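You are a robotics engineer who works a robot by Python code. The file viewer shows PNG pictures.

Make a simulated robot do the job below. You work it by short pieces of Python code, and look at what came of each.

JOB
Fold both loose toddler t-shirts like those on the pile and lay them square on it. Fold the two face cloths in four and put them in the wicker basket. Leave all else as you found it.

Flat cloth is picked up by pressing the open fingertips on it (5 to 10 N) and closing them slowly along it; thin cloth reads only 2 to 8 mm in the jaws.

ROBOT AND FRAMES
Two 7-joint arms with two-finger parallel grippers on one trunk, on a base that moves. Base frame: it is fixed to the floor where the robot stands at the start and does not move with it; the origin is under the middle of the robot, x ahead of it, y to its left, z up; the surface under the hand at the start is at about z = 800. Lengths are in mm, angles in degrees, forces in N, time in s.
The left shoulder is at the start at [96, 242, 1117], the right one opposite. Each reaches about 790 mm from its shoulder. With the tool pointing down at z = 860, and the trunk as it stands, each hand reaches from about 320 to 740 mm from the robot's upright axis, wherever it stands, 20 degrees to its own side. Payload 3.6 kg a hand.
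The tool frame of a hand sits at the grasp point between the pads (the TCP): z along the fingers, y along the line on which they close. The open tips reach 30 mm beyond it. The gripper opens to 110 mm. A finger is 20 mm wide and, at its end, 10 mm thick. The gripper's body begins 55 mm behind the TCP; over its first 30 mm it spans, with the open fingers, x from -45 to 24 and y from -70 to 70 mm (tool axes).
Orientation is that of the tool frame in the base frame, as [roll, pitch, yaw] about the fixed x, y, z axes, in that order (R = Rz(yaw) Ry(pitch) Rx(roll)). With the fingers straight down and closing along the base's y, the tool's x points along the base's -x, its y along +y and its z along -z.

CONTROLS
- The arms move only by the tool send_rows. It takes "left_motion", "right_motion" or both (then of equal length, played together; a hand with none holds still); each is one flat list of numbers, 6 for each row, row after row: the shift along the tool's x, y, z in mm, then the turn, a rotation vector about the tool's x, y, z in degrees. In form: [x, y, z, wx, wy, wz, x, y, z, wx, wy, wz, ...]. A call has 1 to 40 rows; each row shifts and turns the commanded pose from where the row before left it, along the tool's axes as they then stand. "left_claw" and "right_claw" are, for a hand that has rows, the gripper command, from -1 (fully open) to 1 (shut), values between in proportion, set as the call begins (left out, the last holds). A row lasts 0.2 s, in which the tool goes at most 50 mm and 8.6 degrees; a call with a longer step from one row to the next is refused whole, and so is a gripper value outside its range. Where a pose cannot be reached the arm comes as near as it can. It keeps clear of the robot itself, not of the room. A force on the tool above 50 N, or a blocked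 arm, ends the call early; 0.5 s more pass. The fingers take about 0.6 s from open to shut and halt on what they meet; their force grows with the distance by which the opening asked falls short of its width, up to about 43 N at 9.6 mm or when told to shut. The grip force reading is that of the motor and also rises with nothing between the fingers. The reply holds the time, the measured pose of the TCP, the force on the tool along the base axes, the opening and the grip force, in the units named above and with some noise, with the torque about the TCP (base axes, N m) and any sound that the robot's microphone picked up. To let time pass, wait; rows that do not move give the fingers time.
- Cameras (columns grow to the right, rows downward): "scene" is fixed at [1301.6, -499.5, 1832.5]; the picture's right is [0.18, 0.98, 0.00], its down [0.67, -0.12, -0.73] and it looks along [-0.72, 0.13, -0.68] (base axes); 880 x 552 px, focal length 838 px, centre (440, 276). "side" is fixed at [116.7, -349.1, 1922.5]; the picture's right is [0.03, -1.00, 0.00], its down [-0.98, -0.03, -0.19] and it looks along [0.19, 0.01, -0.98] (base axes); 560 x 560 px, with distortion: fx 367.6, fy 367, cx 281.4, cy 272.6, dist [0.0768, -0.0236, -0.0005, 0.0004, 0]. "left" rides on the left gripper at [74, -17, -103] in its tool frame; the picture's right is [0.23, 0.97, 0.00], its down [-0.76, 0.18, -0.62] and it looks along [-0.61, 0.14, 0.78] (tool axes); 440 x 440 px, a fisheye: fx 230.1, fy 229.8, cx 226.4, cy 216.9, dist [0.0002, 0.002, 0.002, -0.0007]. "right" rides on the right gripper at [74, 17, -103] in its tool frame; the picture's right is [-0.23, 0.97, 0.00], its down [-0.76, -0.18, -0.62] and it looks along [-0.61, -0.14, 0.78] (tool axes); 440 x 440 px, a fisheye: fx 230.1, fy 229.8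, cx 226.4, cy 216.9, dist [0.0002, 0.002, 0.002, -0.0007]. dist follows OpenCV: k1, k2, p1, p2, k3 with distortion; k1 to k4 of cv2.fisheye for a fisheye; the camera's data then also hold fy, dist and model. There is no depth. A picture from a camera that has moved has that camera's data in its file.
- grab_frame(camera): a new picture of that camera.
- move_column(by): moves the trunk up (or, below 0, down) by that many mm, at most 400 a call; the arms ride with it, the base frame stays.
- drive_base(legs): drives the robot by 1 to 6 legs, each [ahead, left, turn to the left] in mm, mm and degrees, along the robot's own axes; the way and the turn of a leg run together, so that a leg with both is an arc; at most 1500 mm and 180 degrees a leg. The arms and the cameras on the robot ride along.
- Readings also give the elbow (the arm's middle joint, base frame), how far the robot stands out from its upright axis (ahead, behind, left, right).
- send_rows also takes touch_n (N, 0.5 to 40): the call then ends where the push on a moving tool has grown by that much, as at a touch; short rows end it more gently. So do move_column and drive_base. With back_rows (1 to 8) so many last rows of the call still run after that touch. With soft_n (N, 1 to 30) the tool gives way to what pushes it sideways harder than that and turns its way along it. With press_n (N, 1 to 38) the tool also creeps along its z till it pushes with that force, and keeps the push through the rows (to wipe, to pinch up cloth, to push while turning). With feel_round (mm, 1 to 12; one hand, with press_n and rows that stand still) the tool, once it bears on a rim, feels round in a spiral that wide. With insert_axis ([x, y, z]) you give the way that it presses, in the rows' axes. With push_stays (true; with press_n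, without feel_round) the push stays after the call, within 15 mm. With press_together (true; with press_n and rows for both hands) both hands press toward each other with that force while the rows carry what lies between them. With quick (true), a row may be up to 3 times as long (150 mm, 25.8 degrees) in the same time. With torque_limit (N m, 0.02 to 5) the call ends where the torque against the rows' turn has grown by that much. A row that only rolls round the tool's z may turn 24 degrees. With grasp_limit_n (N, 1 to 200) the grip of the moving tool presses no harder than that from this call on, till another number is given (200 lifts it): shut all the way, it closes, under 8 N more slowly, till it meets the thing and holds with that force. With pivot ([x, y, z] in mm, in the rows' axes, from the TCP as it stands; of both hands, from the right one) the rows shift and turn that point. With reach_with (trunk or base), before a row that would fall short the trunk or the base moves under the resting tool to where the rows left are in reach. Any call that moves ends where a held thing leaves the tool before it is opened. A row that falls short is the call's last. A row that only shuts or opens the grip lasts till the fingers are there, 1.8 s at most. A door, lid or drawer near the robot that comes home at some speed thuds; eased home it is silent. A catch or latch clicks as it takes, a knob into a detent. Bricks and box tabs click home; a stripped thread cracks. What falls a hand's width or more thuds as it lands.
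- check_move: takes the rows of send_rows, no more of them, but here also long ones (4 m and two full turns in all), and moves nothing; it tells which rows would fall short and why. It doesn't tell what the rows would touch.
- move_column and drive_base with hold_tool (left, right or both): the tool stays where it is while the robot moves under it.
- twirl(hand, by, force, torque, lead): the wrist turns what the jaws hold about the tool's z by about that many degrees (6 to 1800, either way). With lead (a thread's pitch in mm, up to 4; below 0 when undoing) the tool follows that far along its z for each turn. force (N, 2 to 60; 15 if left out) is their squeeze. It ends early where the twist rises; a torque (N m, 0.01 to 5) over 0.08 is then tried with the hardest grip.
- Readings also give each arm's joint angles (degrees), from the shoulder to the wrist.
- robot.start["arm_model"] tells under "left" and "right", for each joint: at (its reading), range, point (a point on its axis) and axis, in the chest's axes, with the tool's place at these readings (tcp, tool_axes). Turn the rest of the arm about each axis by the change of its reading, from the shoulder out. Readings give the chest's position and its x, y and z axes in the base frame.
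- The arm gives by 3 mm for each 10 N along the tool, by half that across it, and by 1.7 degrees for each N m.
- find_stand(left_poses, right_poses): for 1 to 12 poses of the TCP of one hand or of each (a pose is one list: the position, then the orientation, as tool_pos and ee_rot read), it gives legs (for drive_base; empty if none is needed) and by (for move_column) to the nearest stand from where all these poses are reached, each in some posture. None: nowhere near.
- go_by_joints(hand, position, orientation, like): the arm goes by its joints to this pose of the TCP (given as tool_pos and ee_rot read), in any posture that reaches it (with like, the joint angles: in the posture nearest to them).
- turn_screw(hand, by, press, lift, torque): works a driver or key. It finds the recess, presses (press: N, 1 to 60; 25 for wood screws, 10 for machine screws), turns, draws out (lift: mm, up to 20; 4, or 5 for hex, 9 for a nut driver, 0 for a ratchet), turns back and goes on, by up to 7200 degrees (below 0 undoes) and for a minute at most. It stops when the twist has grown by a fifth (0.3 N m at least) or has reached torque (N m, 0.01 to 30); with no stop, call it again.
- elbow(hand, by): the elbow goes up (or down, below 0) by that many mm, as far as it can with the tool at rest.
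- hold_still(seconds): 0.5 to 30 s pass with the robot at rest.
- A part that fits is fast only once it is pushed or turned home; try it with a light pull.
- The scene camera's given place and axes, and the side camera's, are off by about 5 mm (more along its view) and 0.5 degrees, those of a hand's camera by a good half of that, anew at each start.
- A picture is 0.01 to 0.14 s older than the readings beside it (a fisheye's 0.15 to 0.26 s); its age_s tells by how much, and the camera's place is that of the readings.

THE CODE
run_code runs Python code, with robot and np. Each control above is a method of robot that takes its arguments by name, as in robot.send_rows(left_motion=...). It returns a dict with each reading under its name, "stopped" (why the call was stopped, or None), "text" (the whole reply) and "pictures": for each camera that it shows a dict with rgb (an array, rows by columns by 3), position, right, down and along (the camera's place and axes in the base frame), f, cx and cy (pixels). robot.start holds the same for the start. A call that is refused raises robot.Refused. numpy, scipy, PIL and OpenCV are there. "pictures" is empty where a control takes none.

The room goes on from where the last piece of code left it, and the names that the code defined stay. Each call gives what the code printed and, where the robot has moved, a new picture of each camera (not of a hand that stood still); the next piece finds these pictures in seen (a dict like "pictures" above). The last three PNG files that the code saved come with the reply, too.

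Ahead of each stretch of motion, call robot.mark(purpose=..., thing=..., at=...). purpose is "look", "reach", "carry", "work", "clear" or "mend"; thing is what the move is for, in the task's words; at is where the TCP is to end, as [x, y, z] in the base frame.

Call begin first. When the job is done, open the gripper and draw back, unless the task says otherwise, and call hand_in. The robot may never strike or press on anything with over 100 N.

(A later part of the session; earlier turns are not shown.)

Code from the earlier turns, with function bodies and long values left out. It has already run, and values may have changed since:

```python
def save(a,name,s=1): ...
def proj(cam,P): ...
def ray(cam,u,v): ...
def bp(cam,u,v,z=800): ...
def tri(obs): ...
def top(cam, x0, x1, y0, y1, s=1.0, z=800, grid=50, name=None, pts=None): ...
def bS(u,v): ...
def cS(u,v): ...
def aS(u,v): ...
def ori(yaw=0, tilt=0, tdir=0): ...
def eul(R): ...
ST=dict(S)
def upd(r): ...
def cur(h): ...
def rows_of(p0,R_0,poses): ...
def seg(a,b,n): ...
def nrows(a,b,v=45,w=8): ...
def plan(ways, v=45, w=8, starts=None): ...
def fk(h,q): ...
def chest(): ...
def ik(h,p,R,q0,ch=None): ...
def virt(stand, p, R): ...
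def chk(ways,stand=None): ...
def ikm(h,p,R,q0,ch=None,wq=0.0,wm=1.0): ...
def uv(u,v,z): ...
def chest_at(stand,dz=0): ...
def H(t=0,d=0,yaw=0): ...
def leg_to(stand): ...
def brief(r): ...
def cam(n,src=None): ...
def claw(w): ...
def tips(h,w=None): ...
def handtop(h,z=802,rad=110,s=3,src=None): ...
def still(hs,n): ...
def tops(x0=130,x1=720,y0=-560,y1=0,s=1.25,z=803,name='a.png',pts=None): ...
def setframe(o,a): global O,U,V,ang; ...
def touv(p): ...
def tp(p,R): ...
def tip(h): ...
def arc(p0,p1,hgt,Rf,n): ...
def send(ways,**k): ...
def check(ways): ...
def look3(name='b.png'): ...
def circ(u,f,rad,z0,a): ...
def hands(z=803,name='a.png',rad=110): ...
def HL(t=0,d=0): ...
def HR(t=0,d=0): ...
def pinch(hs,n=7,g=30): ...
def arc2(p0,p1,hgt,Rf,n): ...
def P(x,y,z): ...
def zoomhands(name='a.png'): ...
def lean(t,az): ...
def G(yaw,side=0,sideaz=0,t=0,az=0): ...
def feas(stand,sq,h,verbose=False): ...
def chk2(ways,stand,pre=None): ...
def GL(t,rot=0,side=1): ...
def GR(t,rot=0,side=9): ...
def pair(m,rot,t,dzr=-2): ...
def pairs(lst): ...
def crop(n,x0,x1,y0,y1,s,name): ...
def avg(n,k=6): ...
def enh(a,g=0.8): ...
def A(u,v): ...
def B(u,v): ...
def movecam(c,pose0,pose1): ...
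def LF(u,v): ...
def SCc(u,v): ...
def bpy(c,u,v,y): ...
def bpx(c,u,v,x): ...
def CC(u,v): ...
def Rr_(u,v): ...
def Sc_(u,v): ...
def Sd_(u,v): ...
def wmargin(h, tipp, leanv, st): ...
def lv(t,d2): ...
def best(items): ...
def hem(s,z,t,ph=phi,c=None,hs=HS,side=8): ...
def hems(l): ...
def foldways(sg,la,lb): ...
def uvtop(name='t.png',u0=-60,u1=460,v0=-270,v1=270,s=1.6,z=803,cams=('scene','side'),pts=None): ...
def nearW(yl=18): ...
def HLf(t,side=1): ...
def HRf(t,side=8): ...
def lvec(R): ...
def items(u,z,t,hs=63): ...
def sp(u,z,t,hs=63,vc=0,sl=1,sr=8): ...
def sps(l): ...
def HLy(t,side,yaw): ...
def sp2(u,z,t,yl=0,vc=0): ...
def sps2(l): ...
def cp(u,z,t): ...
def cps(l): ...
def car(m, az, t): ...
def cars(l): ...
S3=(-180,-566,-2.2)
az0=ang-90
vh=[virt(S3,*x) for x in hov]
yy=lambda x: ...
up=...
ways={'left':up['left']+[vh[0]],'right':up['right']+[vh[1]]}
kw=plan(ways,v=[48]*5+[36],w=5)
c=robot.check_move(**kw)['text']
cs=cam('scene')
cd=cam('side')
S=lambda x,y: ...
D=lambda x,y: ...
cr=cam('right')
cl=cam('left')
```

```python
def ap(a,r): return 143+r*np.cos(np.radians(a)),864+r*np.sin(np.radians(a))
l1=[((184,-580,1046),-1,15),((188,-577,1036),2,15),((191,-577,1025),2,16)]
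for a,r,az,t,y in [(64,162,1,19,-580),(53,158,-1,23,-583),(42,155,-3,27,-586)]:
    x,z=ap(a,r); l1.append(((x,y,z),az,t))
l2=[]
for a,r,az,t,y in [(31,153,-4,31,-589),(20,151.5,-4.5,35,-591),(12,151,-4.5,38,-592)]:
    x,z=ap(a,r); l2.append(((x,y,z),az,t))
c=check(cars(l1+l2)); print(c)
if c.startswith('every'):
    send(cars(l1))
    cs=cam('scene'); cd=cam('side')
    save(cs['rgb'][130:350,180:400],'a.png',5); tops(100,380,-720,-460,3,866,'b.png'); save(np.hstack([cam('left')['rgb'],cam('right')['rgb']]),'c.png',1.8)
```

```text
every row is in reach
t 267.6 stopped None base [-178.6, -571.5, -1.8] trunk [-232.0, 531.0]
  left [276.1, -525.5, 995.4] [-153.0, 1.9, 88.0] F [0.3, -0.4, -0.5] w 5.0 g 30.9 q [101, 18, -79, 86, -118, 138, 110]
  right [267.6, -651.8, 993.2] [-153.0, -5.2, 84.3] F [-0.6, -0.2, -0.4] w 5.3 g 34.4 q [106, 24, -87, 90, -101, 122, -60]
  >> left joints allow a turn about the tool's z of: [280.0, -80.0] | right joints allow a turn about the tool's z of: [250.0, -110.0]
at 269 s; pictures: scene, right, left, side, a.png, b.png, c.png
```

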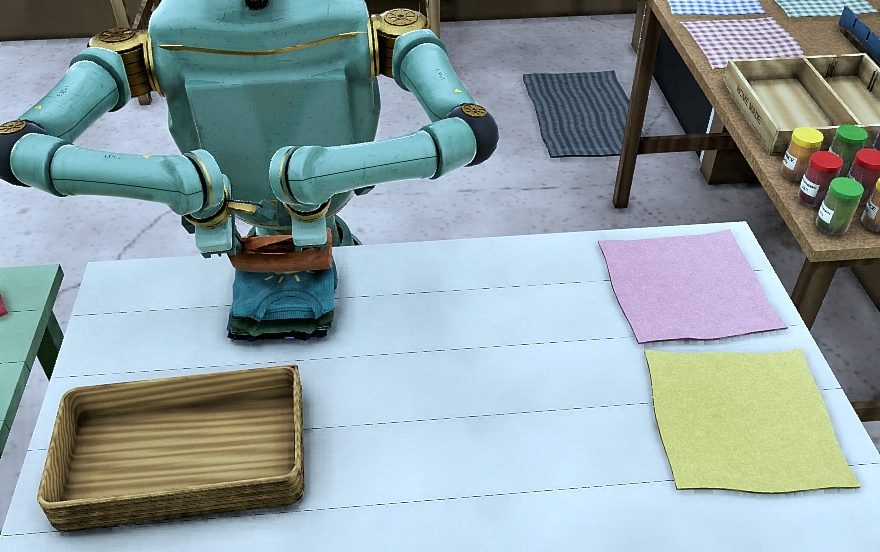

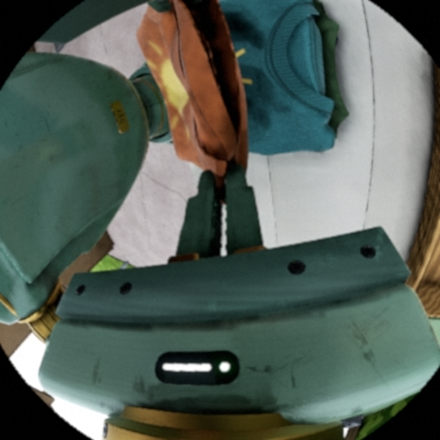

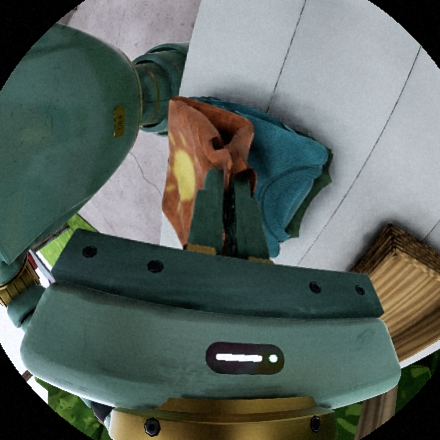

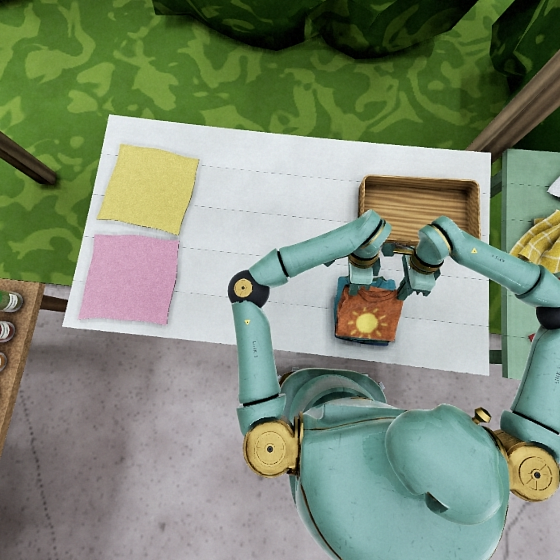

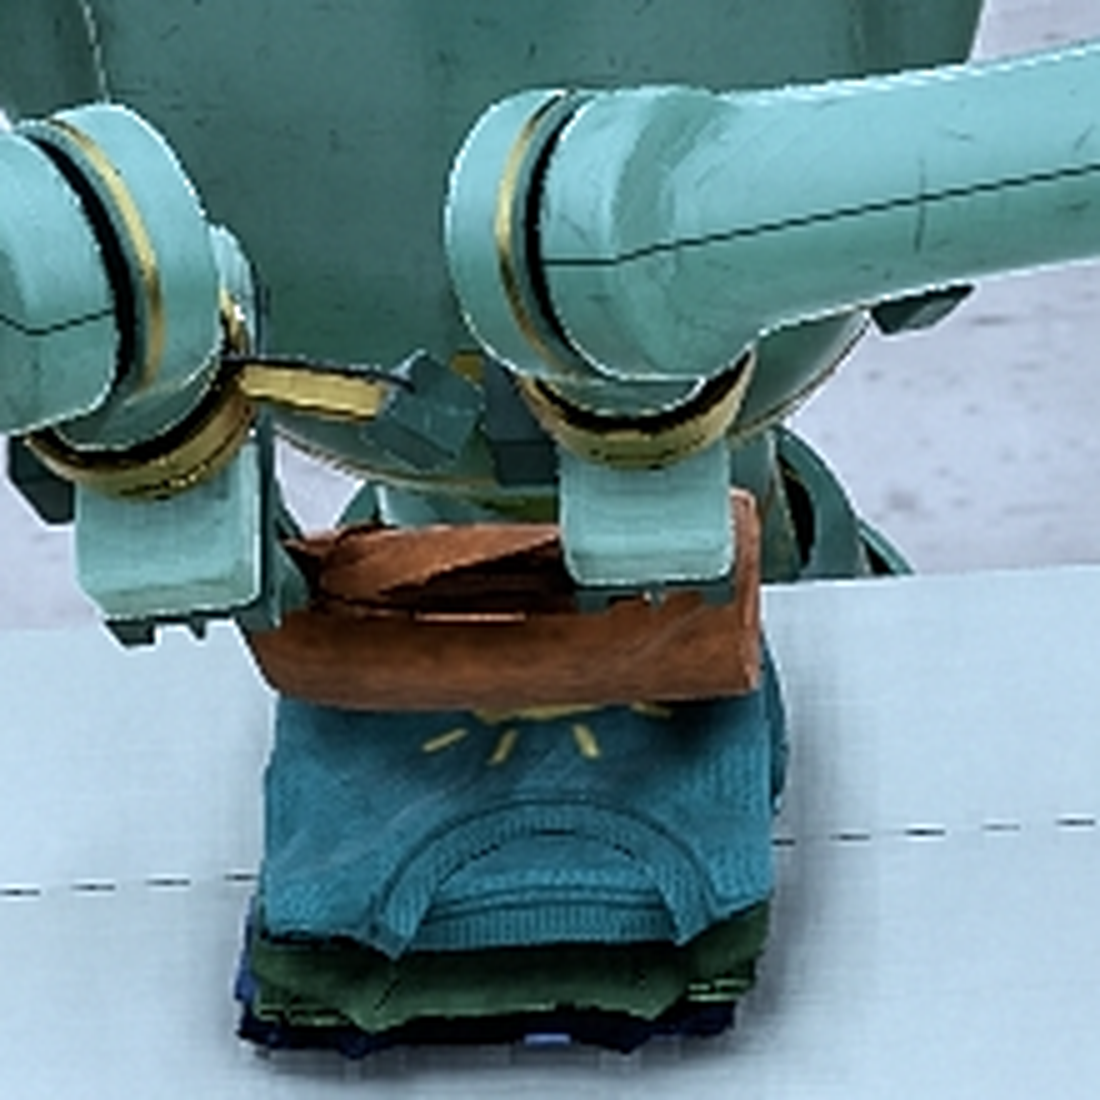

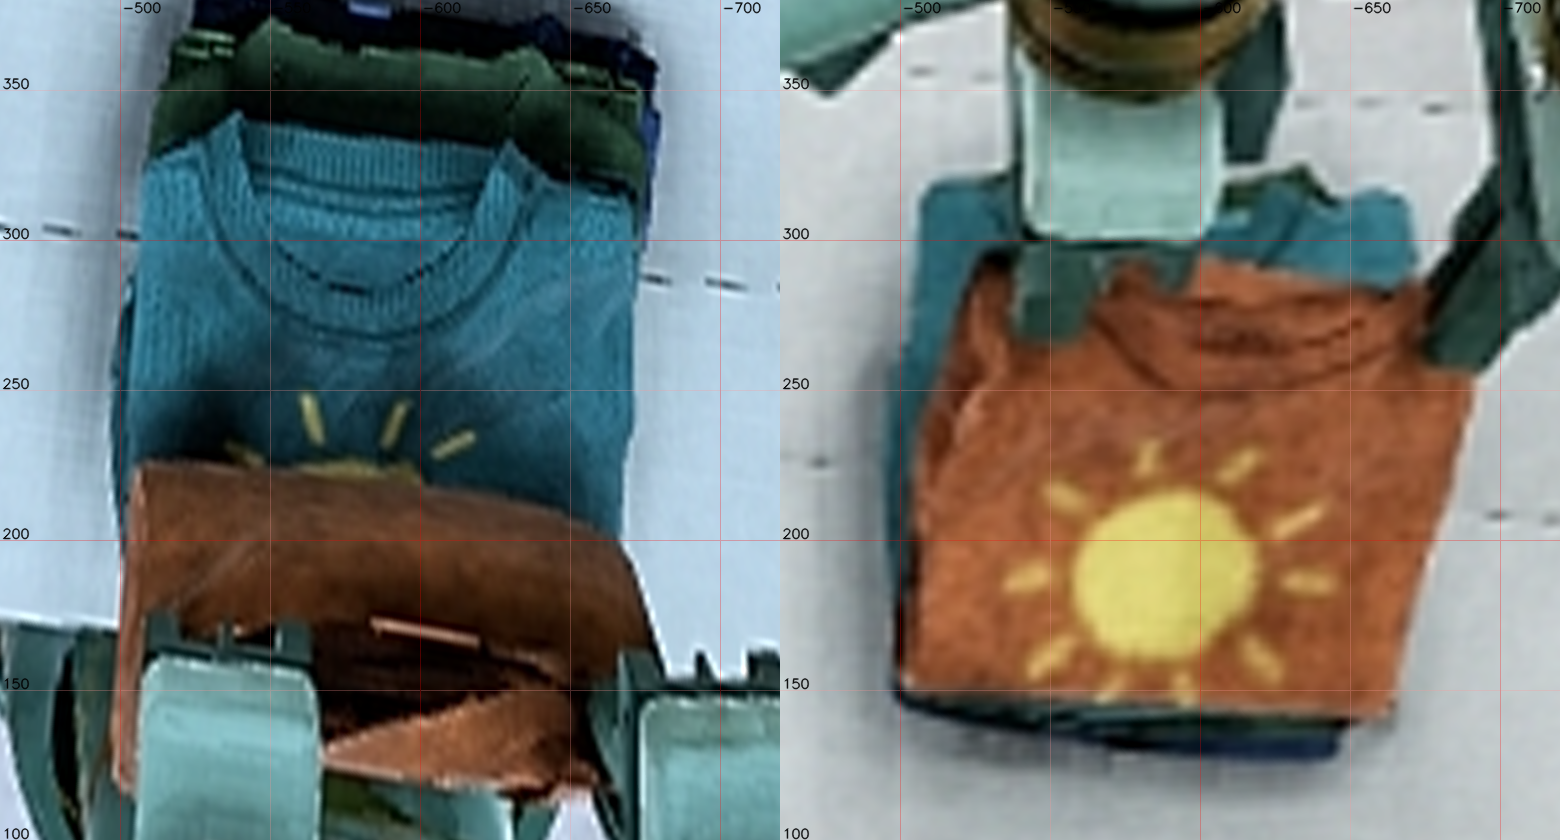

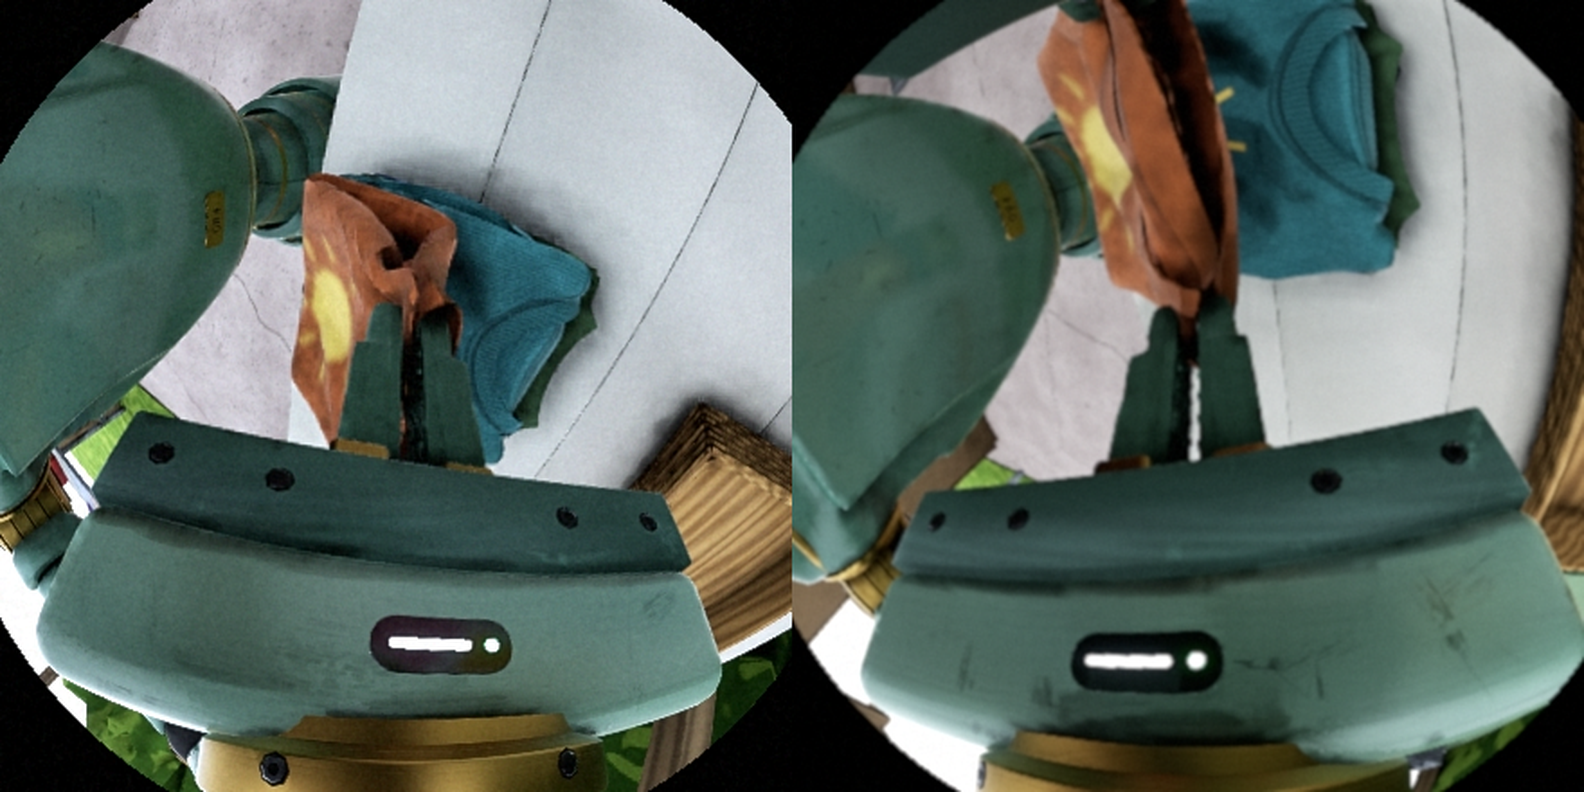

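```python
l2=[]
for a,r,az,t,y in [(31,152,-4,31,-589),(20,150,-4.5,35,-590.5),(11.5,149,-4.5,38,-591)]:
    x,z=ap(a,r); l2.append(((x,y,z),az,t))
print(l2[-1])
send(cars(l2))
cs=cam('scene'); cd=cam('side')
save(cs['rgb'][130:350,180:400],'a.png',5); tops(100,380,-720,-460,3,876,'b.png'); save(np.hstack([cam('left')['rgb'],cam('right')['rgb']]),'c.png',1.8)
```

```text
((np.float64(289.00878098850364), -591, np.float64(893.7058222281623)), -4.5, 38)
t 272.5 stopped None base [-178.6, -571.5, -1.8] trunk [-232.0, 531.0]
  left [311.7, -530.1, 918.2] [-142.1, 1.6, 86.6] F [-0.1, -0.5, 0.0] w 5.0 g 30.4 q [98, 10, -91, 62, -115, 139, 91]
  right [301.3, -656.0, 915.8] [-141.6, -4.9, 82.0] F [-0.5, -0.3, -0.3] w 5.3 g 34.5 q [100, 17, -95, 70, -99, 124, -75]
  >> left joints allow a turn about the tool's z of: [260.0, -90.0] | right joints allow a turn about the tool's z of: [270.0, -90.0]
at 274 s; pictures: scene, right, left, side, a.png, b.png, c.png
```

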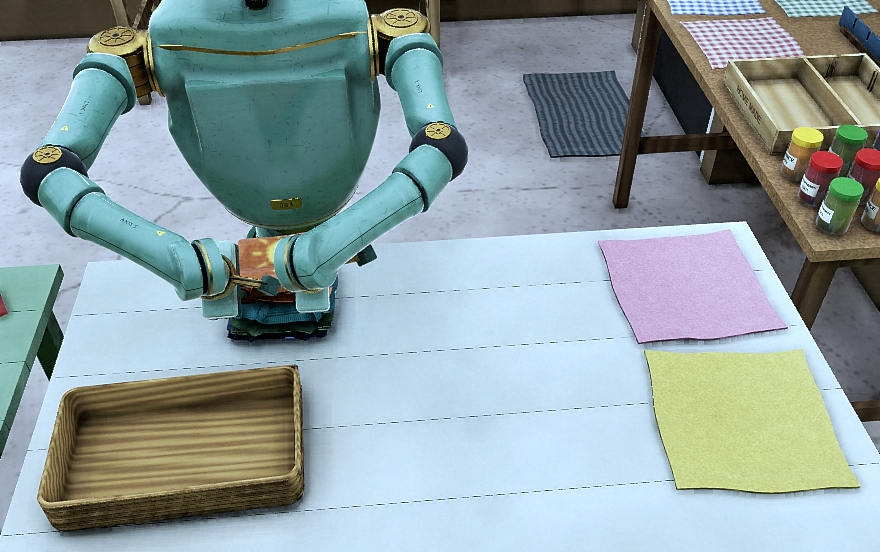

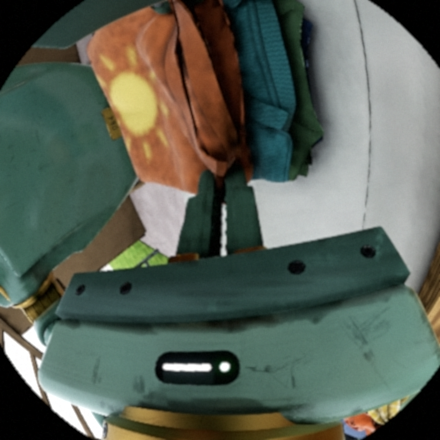

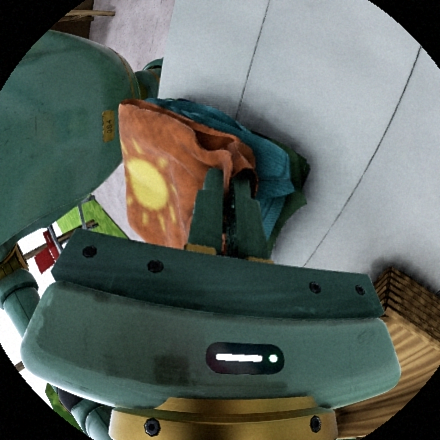

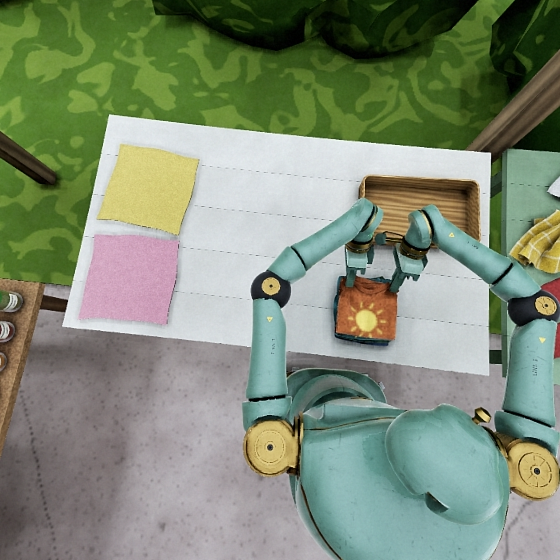

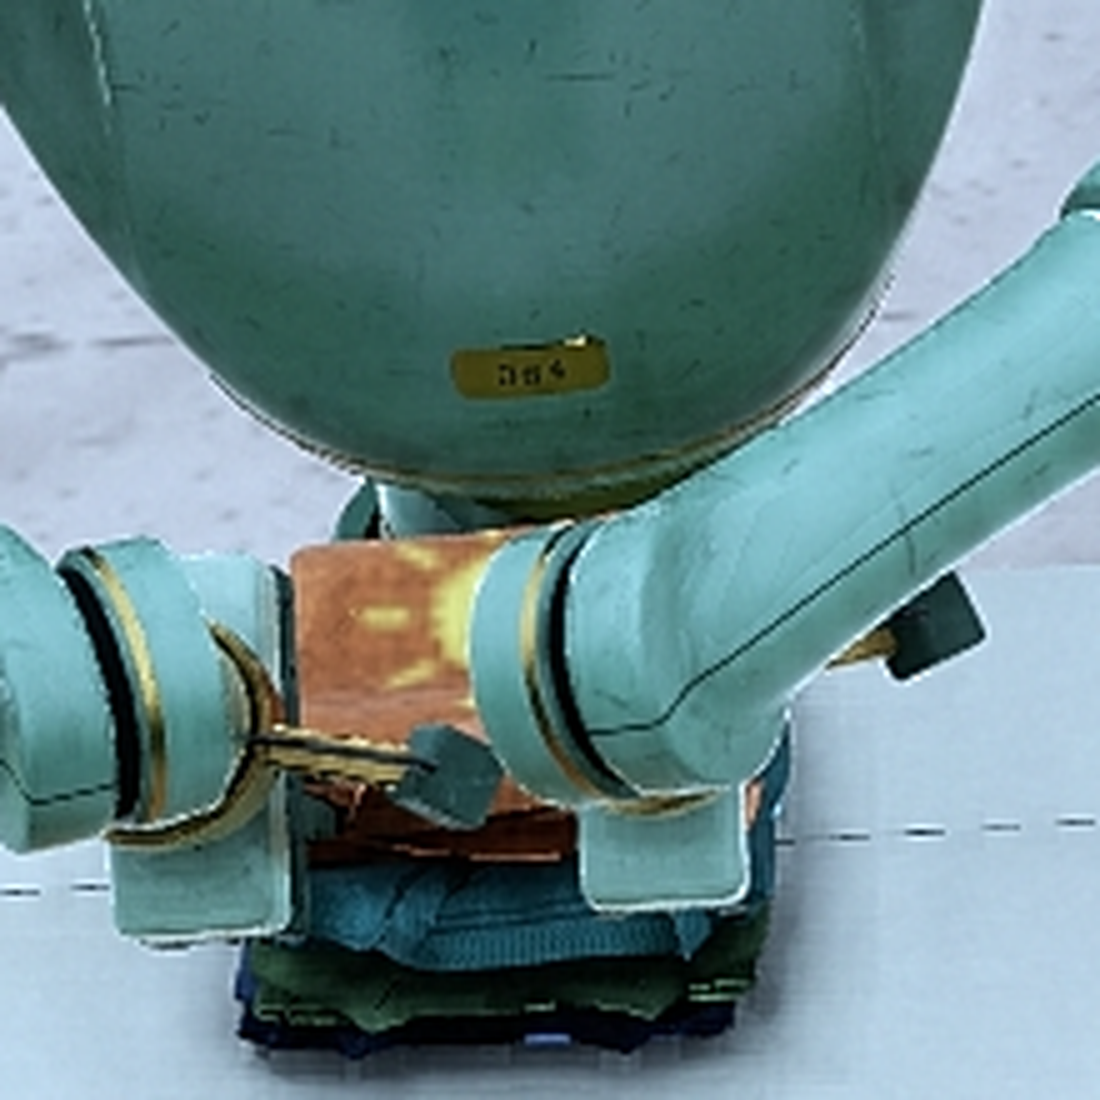

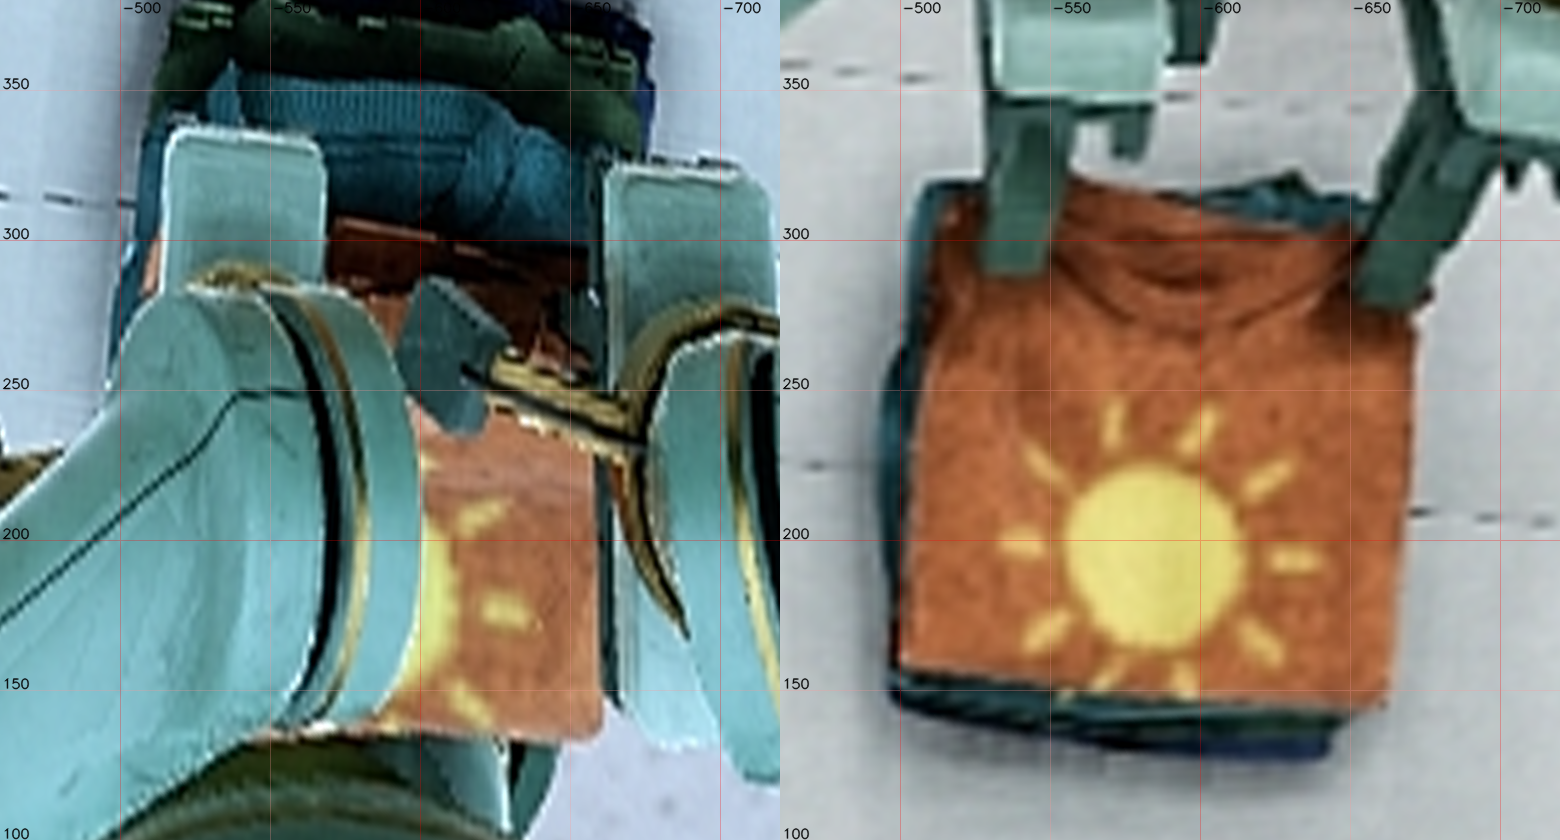

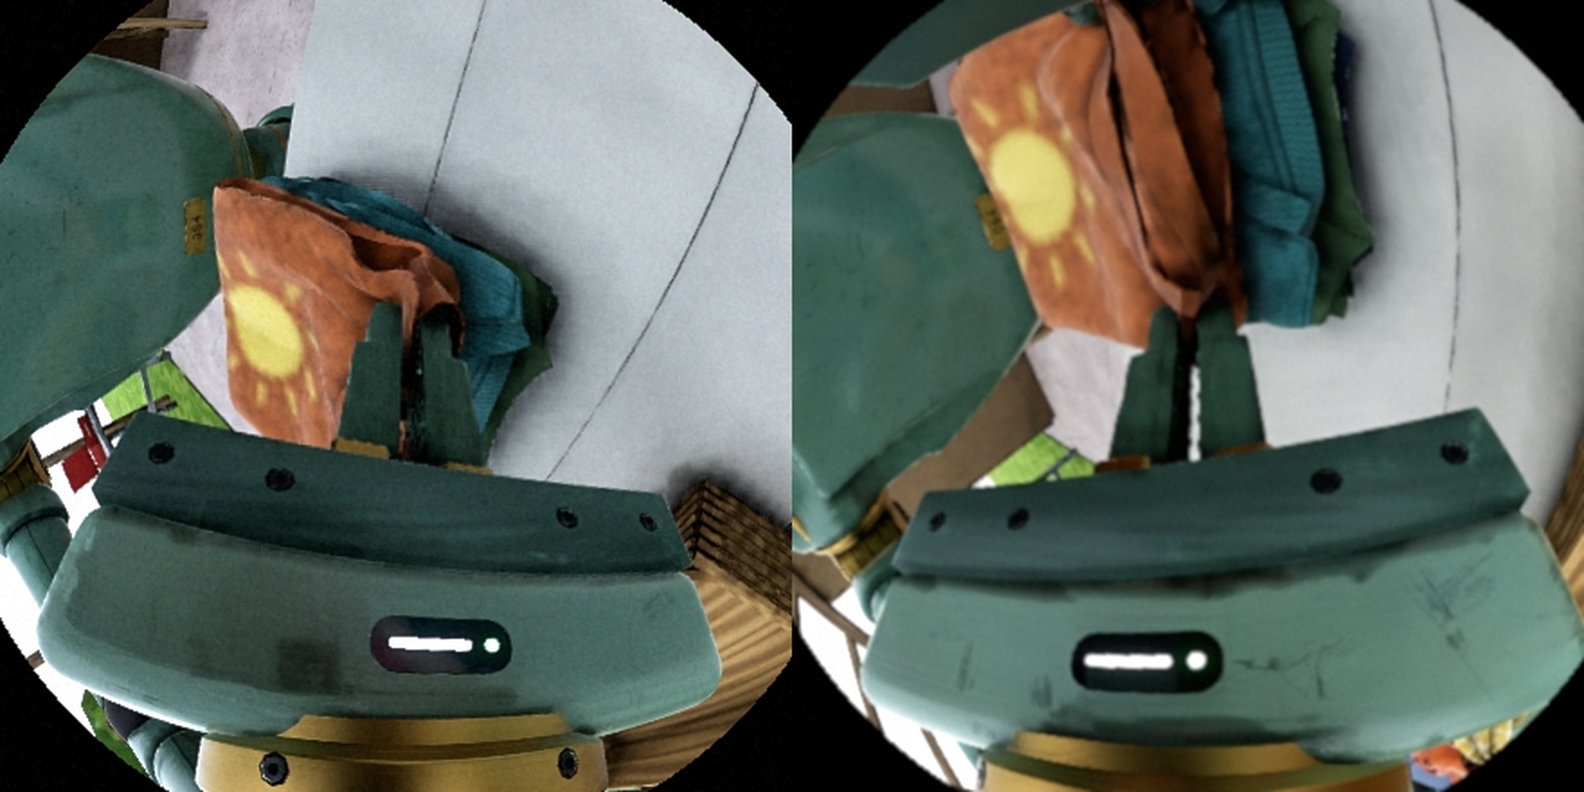

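```python
W1=cars([((285,-590.5,883),-3.5,41)])
W2=cars([((287,-590.5,885),-3.5,41),((298,-591,894),-3.5,41),((316,-592,912),-3.5,40),((330,-593,936),-3.5,34)])
c=check({h:W1[h]+W2[h] for h in W1}); print(c)
if c.startswith('every'):
    send(W1)
    robot.mark(purpose='clear',thing='folded orange t-shirt',at=W2['left'][-1][0].tolist())
    send(W2,left_claw=claw(26),right_claw=claw(26))
    cs=cam('scene')
    save(cs['rgb'][130:350,180:400],'a.png',5); tops(100,380,-720,-460,3,876,'b.png'); save(np.hstack([cam('left')['rgb'],cam('right')['rgb']]),'c.png',1.8)
```

```text
every row is in reach
t 277.0 stopped None base [-178.6, -571.5, -1.8] trunk [-232.0, 531.0]
  left [309.7, -530.9, 907.4] [-139.1, 1.3, 87.6] F [0.4, -1.1, 0.2] w 5.0 g 30.8 q [97, 9, -92, 59, -114, 140, 90]
  right [300.6, -655.3, 904.9] [-139.0, -4.5, 82.3] F [-0.6, -0.1, 0.3] w 5.3 g 34.5 q [99, 16, -96, 67, -98, 126, -78]
  >> left joints allow a turn about the tool's z of: [260.0, -90.0] | right joints allow a turn about the tool's z of: [270.0, -90.0]
t 278.9 stopped None base [-178.6, -571.5, -1.8] trunk [-232.0, 531.0]
  left [350.8, -531.1, 961.7] [-145.6, 1.8, 88.0] F [-0.3, -0.6, 0.0] w 26.0 g 0.0 q [105, 5, -96, 50, -114, 143, 82]
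  right [341.3, -657.8, 960.4] [-145.5, -5.0, 83.2] F [-0.4, 0.1, 0.0] w 26.4 g 0.1 q [107, 12, -99, 59, -100, 131, -86]
  >> left joints allow a turn about the tool's z of: [250.0, -100.0] | right joints allow a turn about the tool's z of: [270.0, -80.0]
at 279 s; pictures: scene, right, left, side, a.png, b.png, c.png
```

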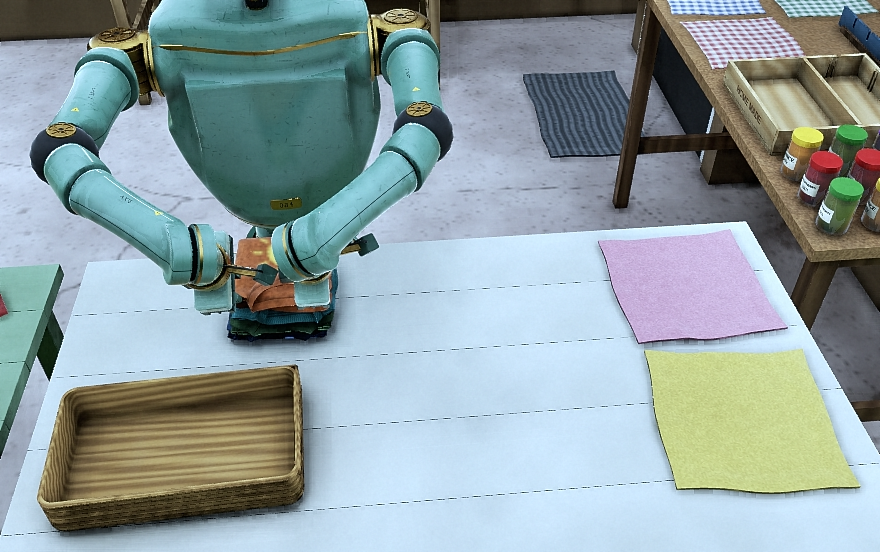

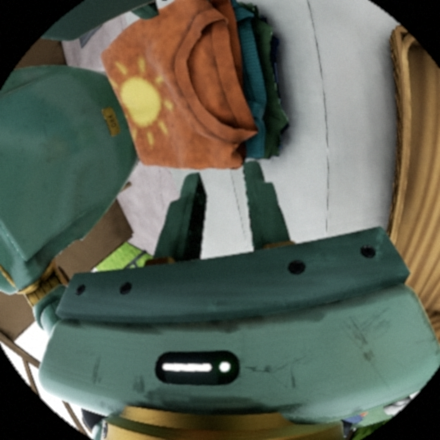

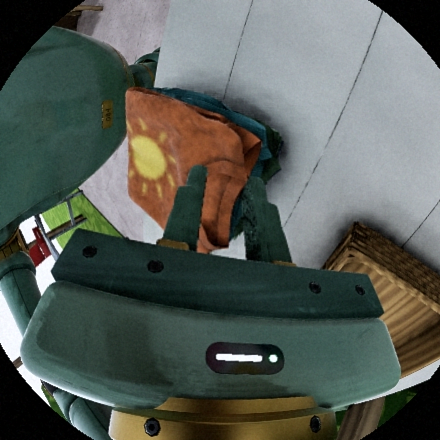

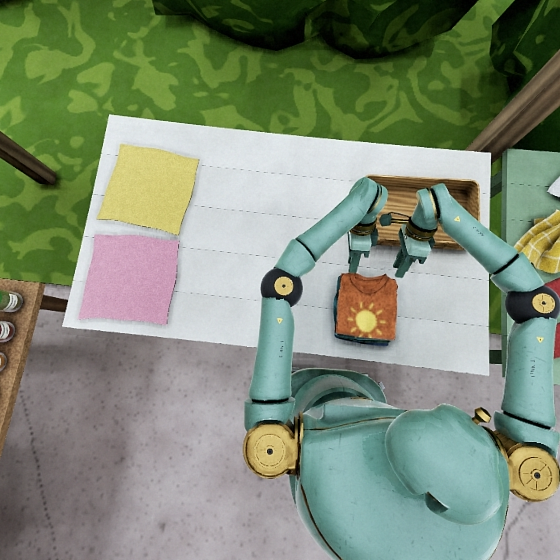

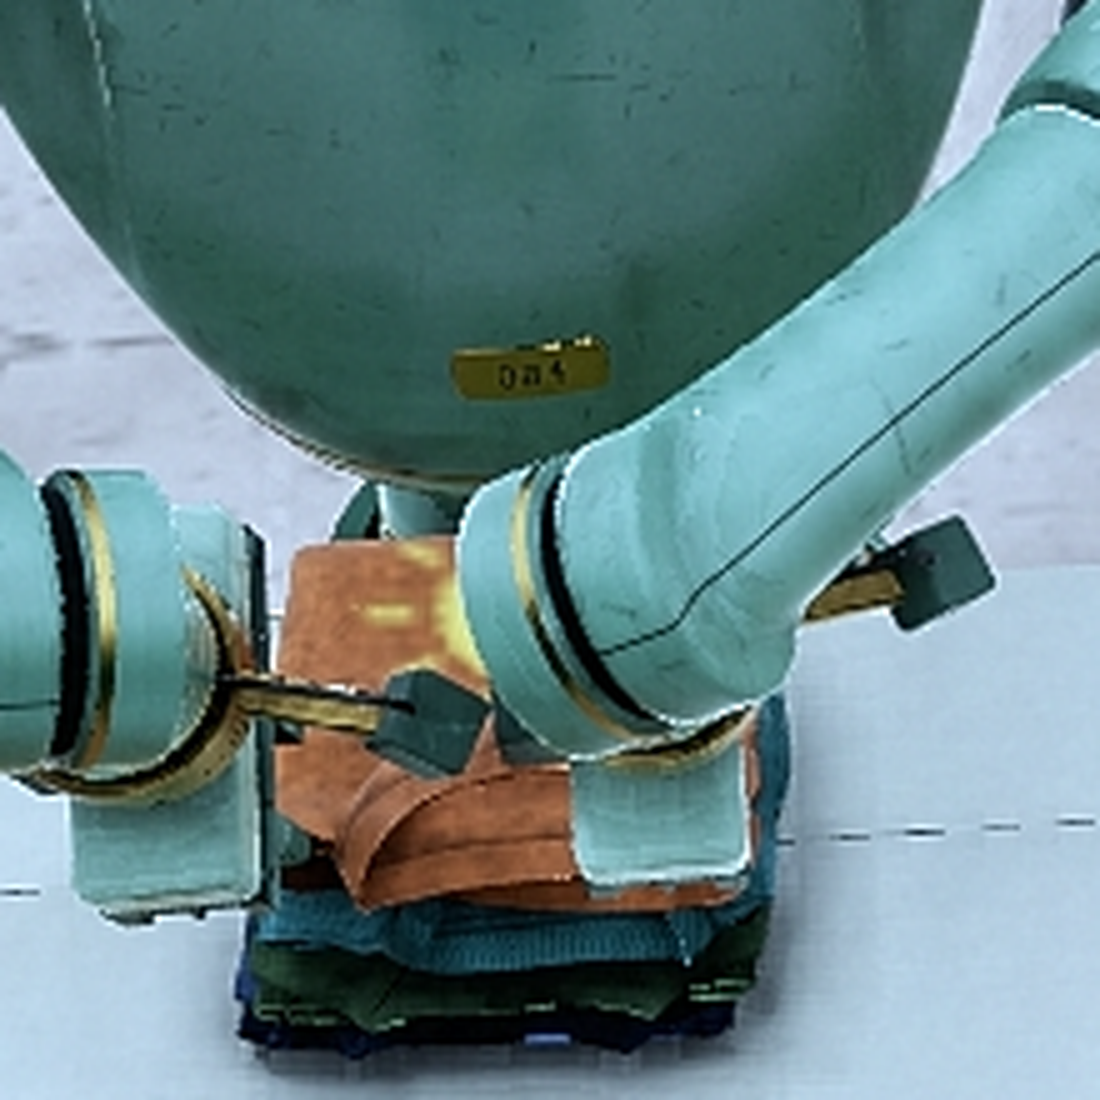

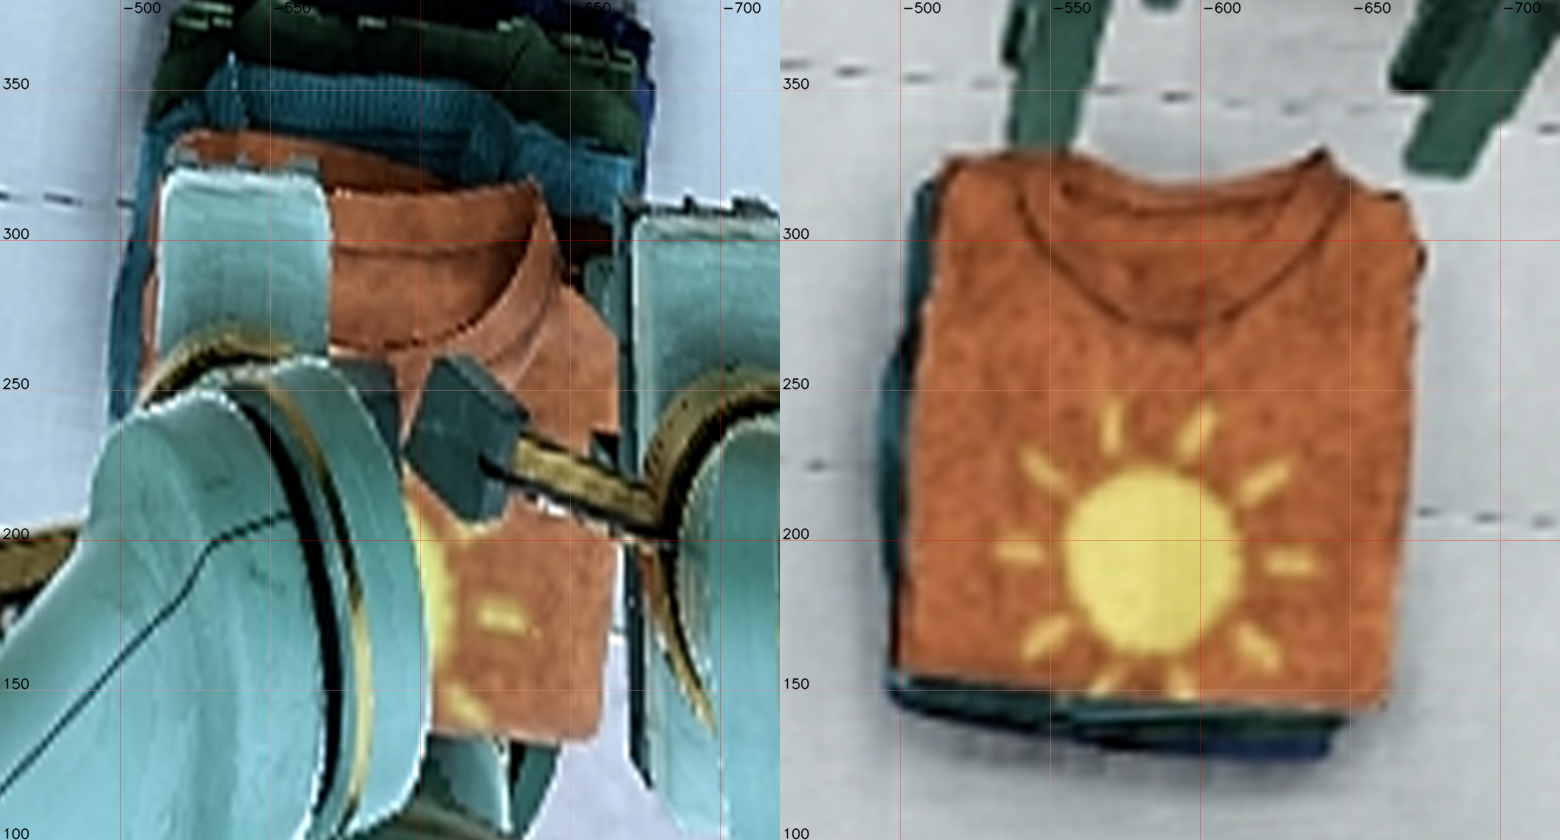

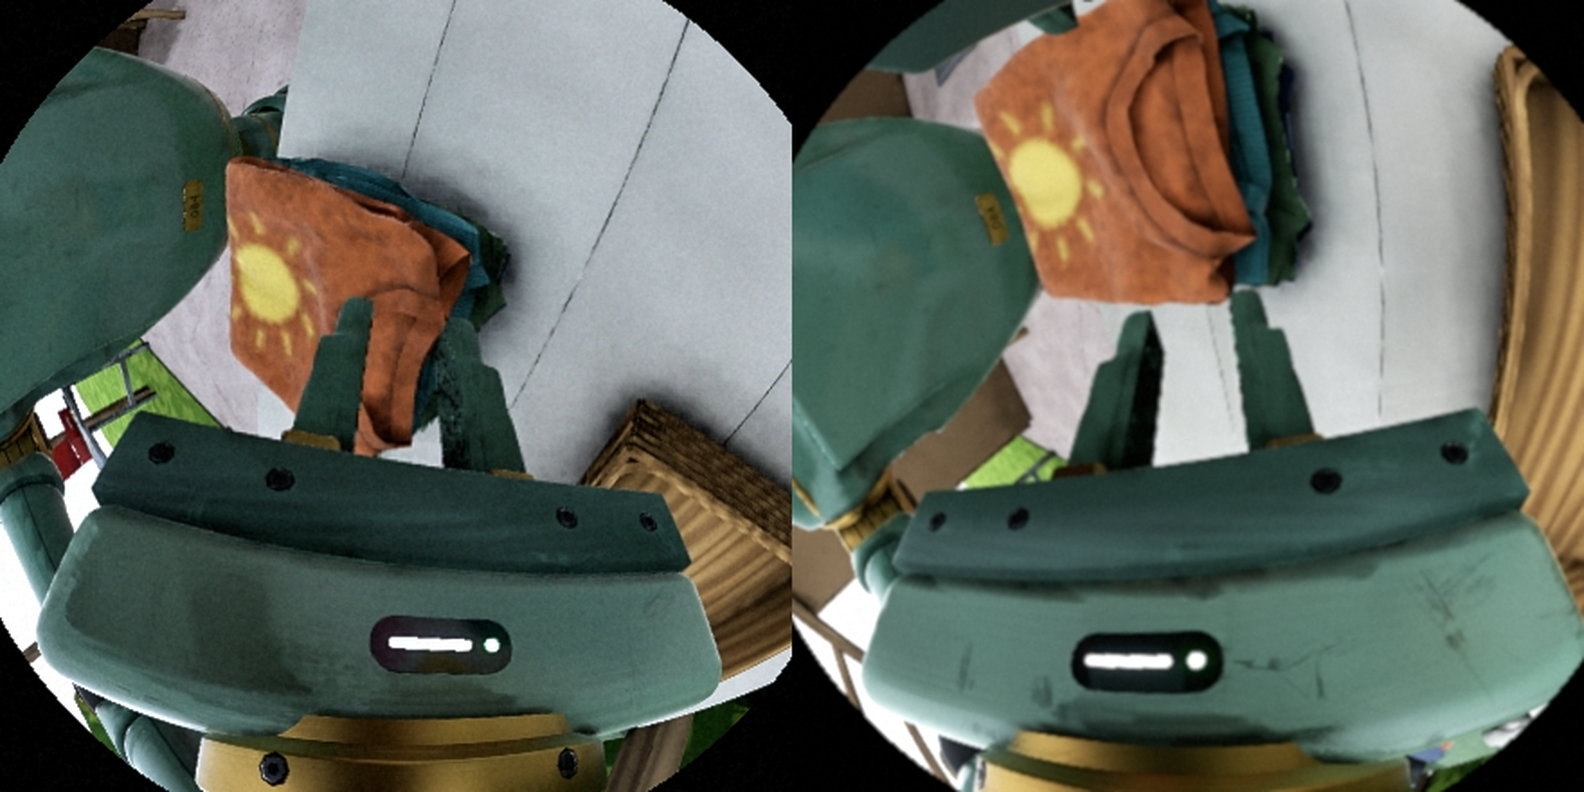

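```python
tops(100,820,-120,380,1.6,803,'a.png')
tops(-700,300,150,850,1.0,800,'b.png')
tops(380,700,-1000,-520,1.8,869,'c.png')
print(ST['stands out'])
```

```text
[690.0, 300.0, 310.0, 350.0]
at 279 s; pictures: a.png, b.png, c.png
```

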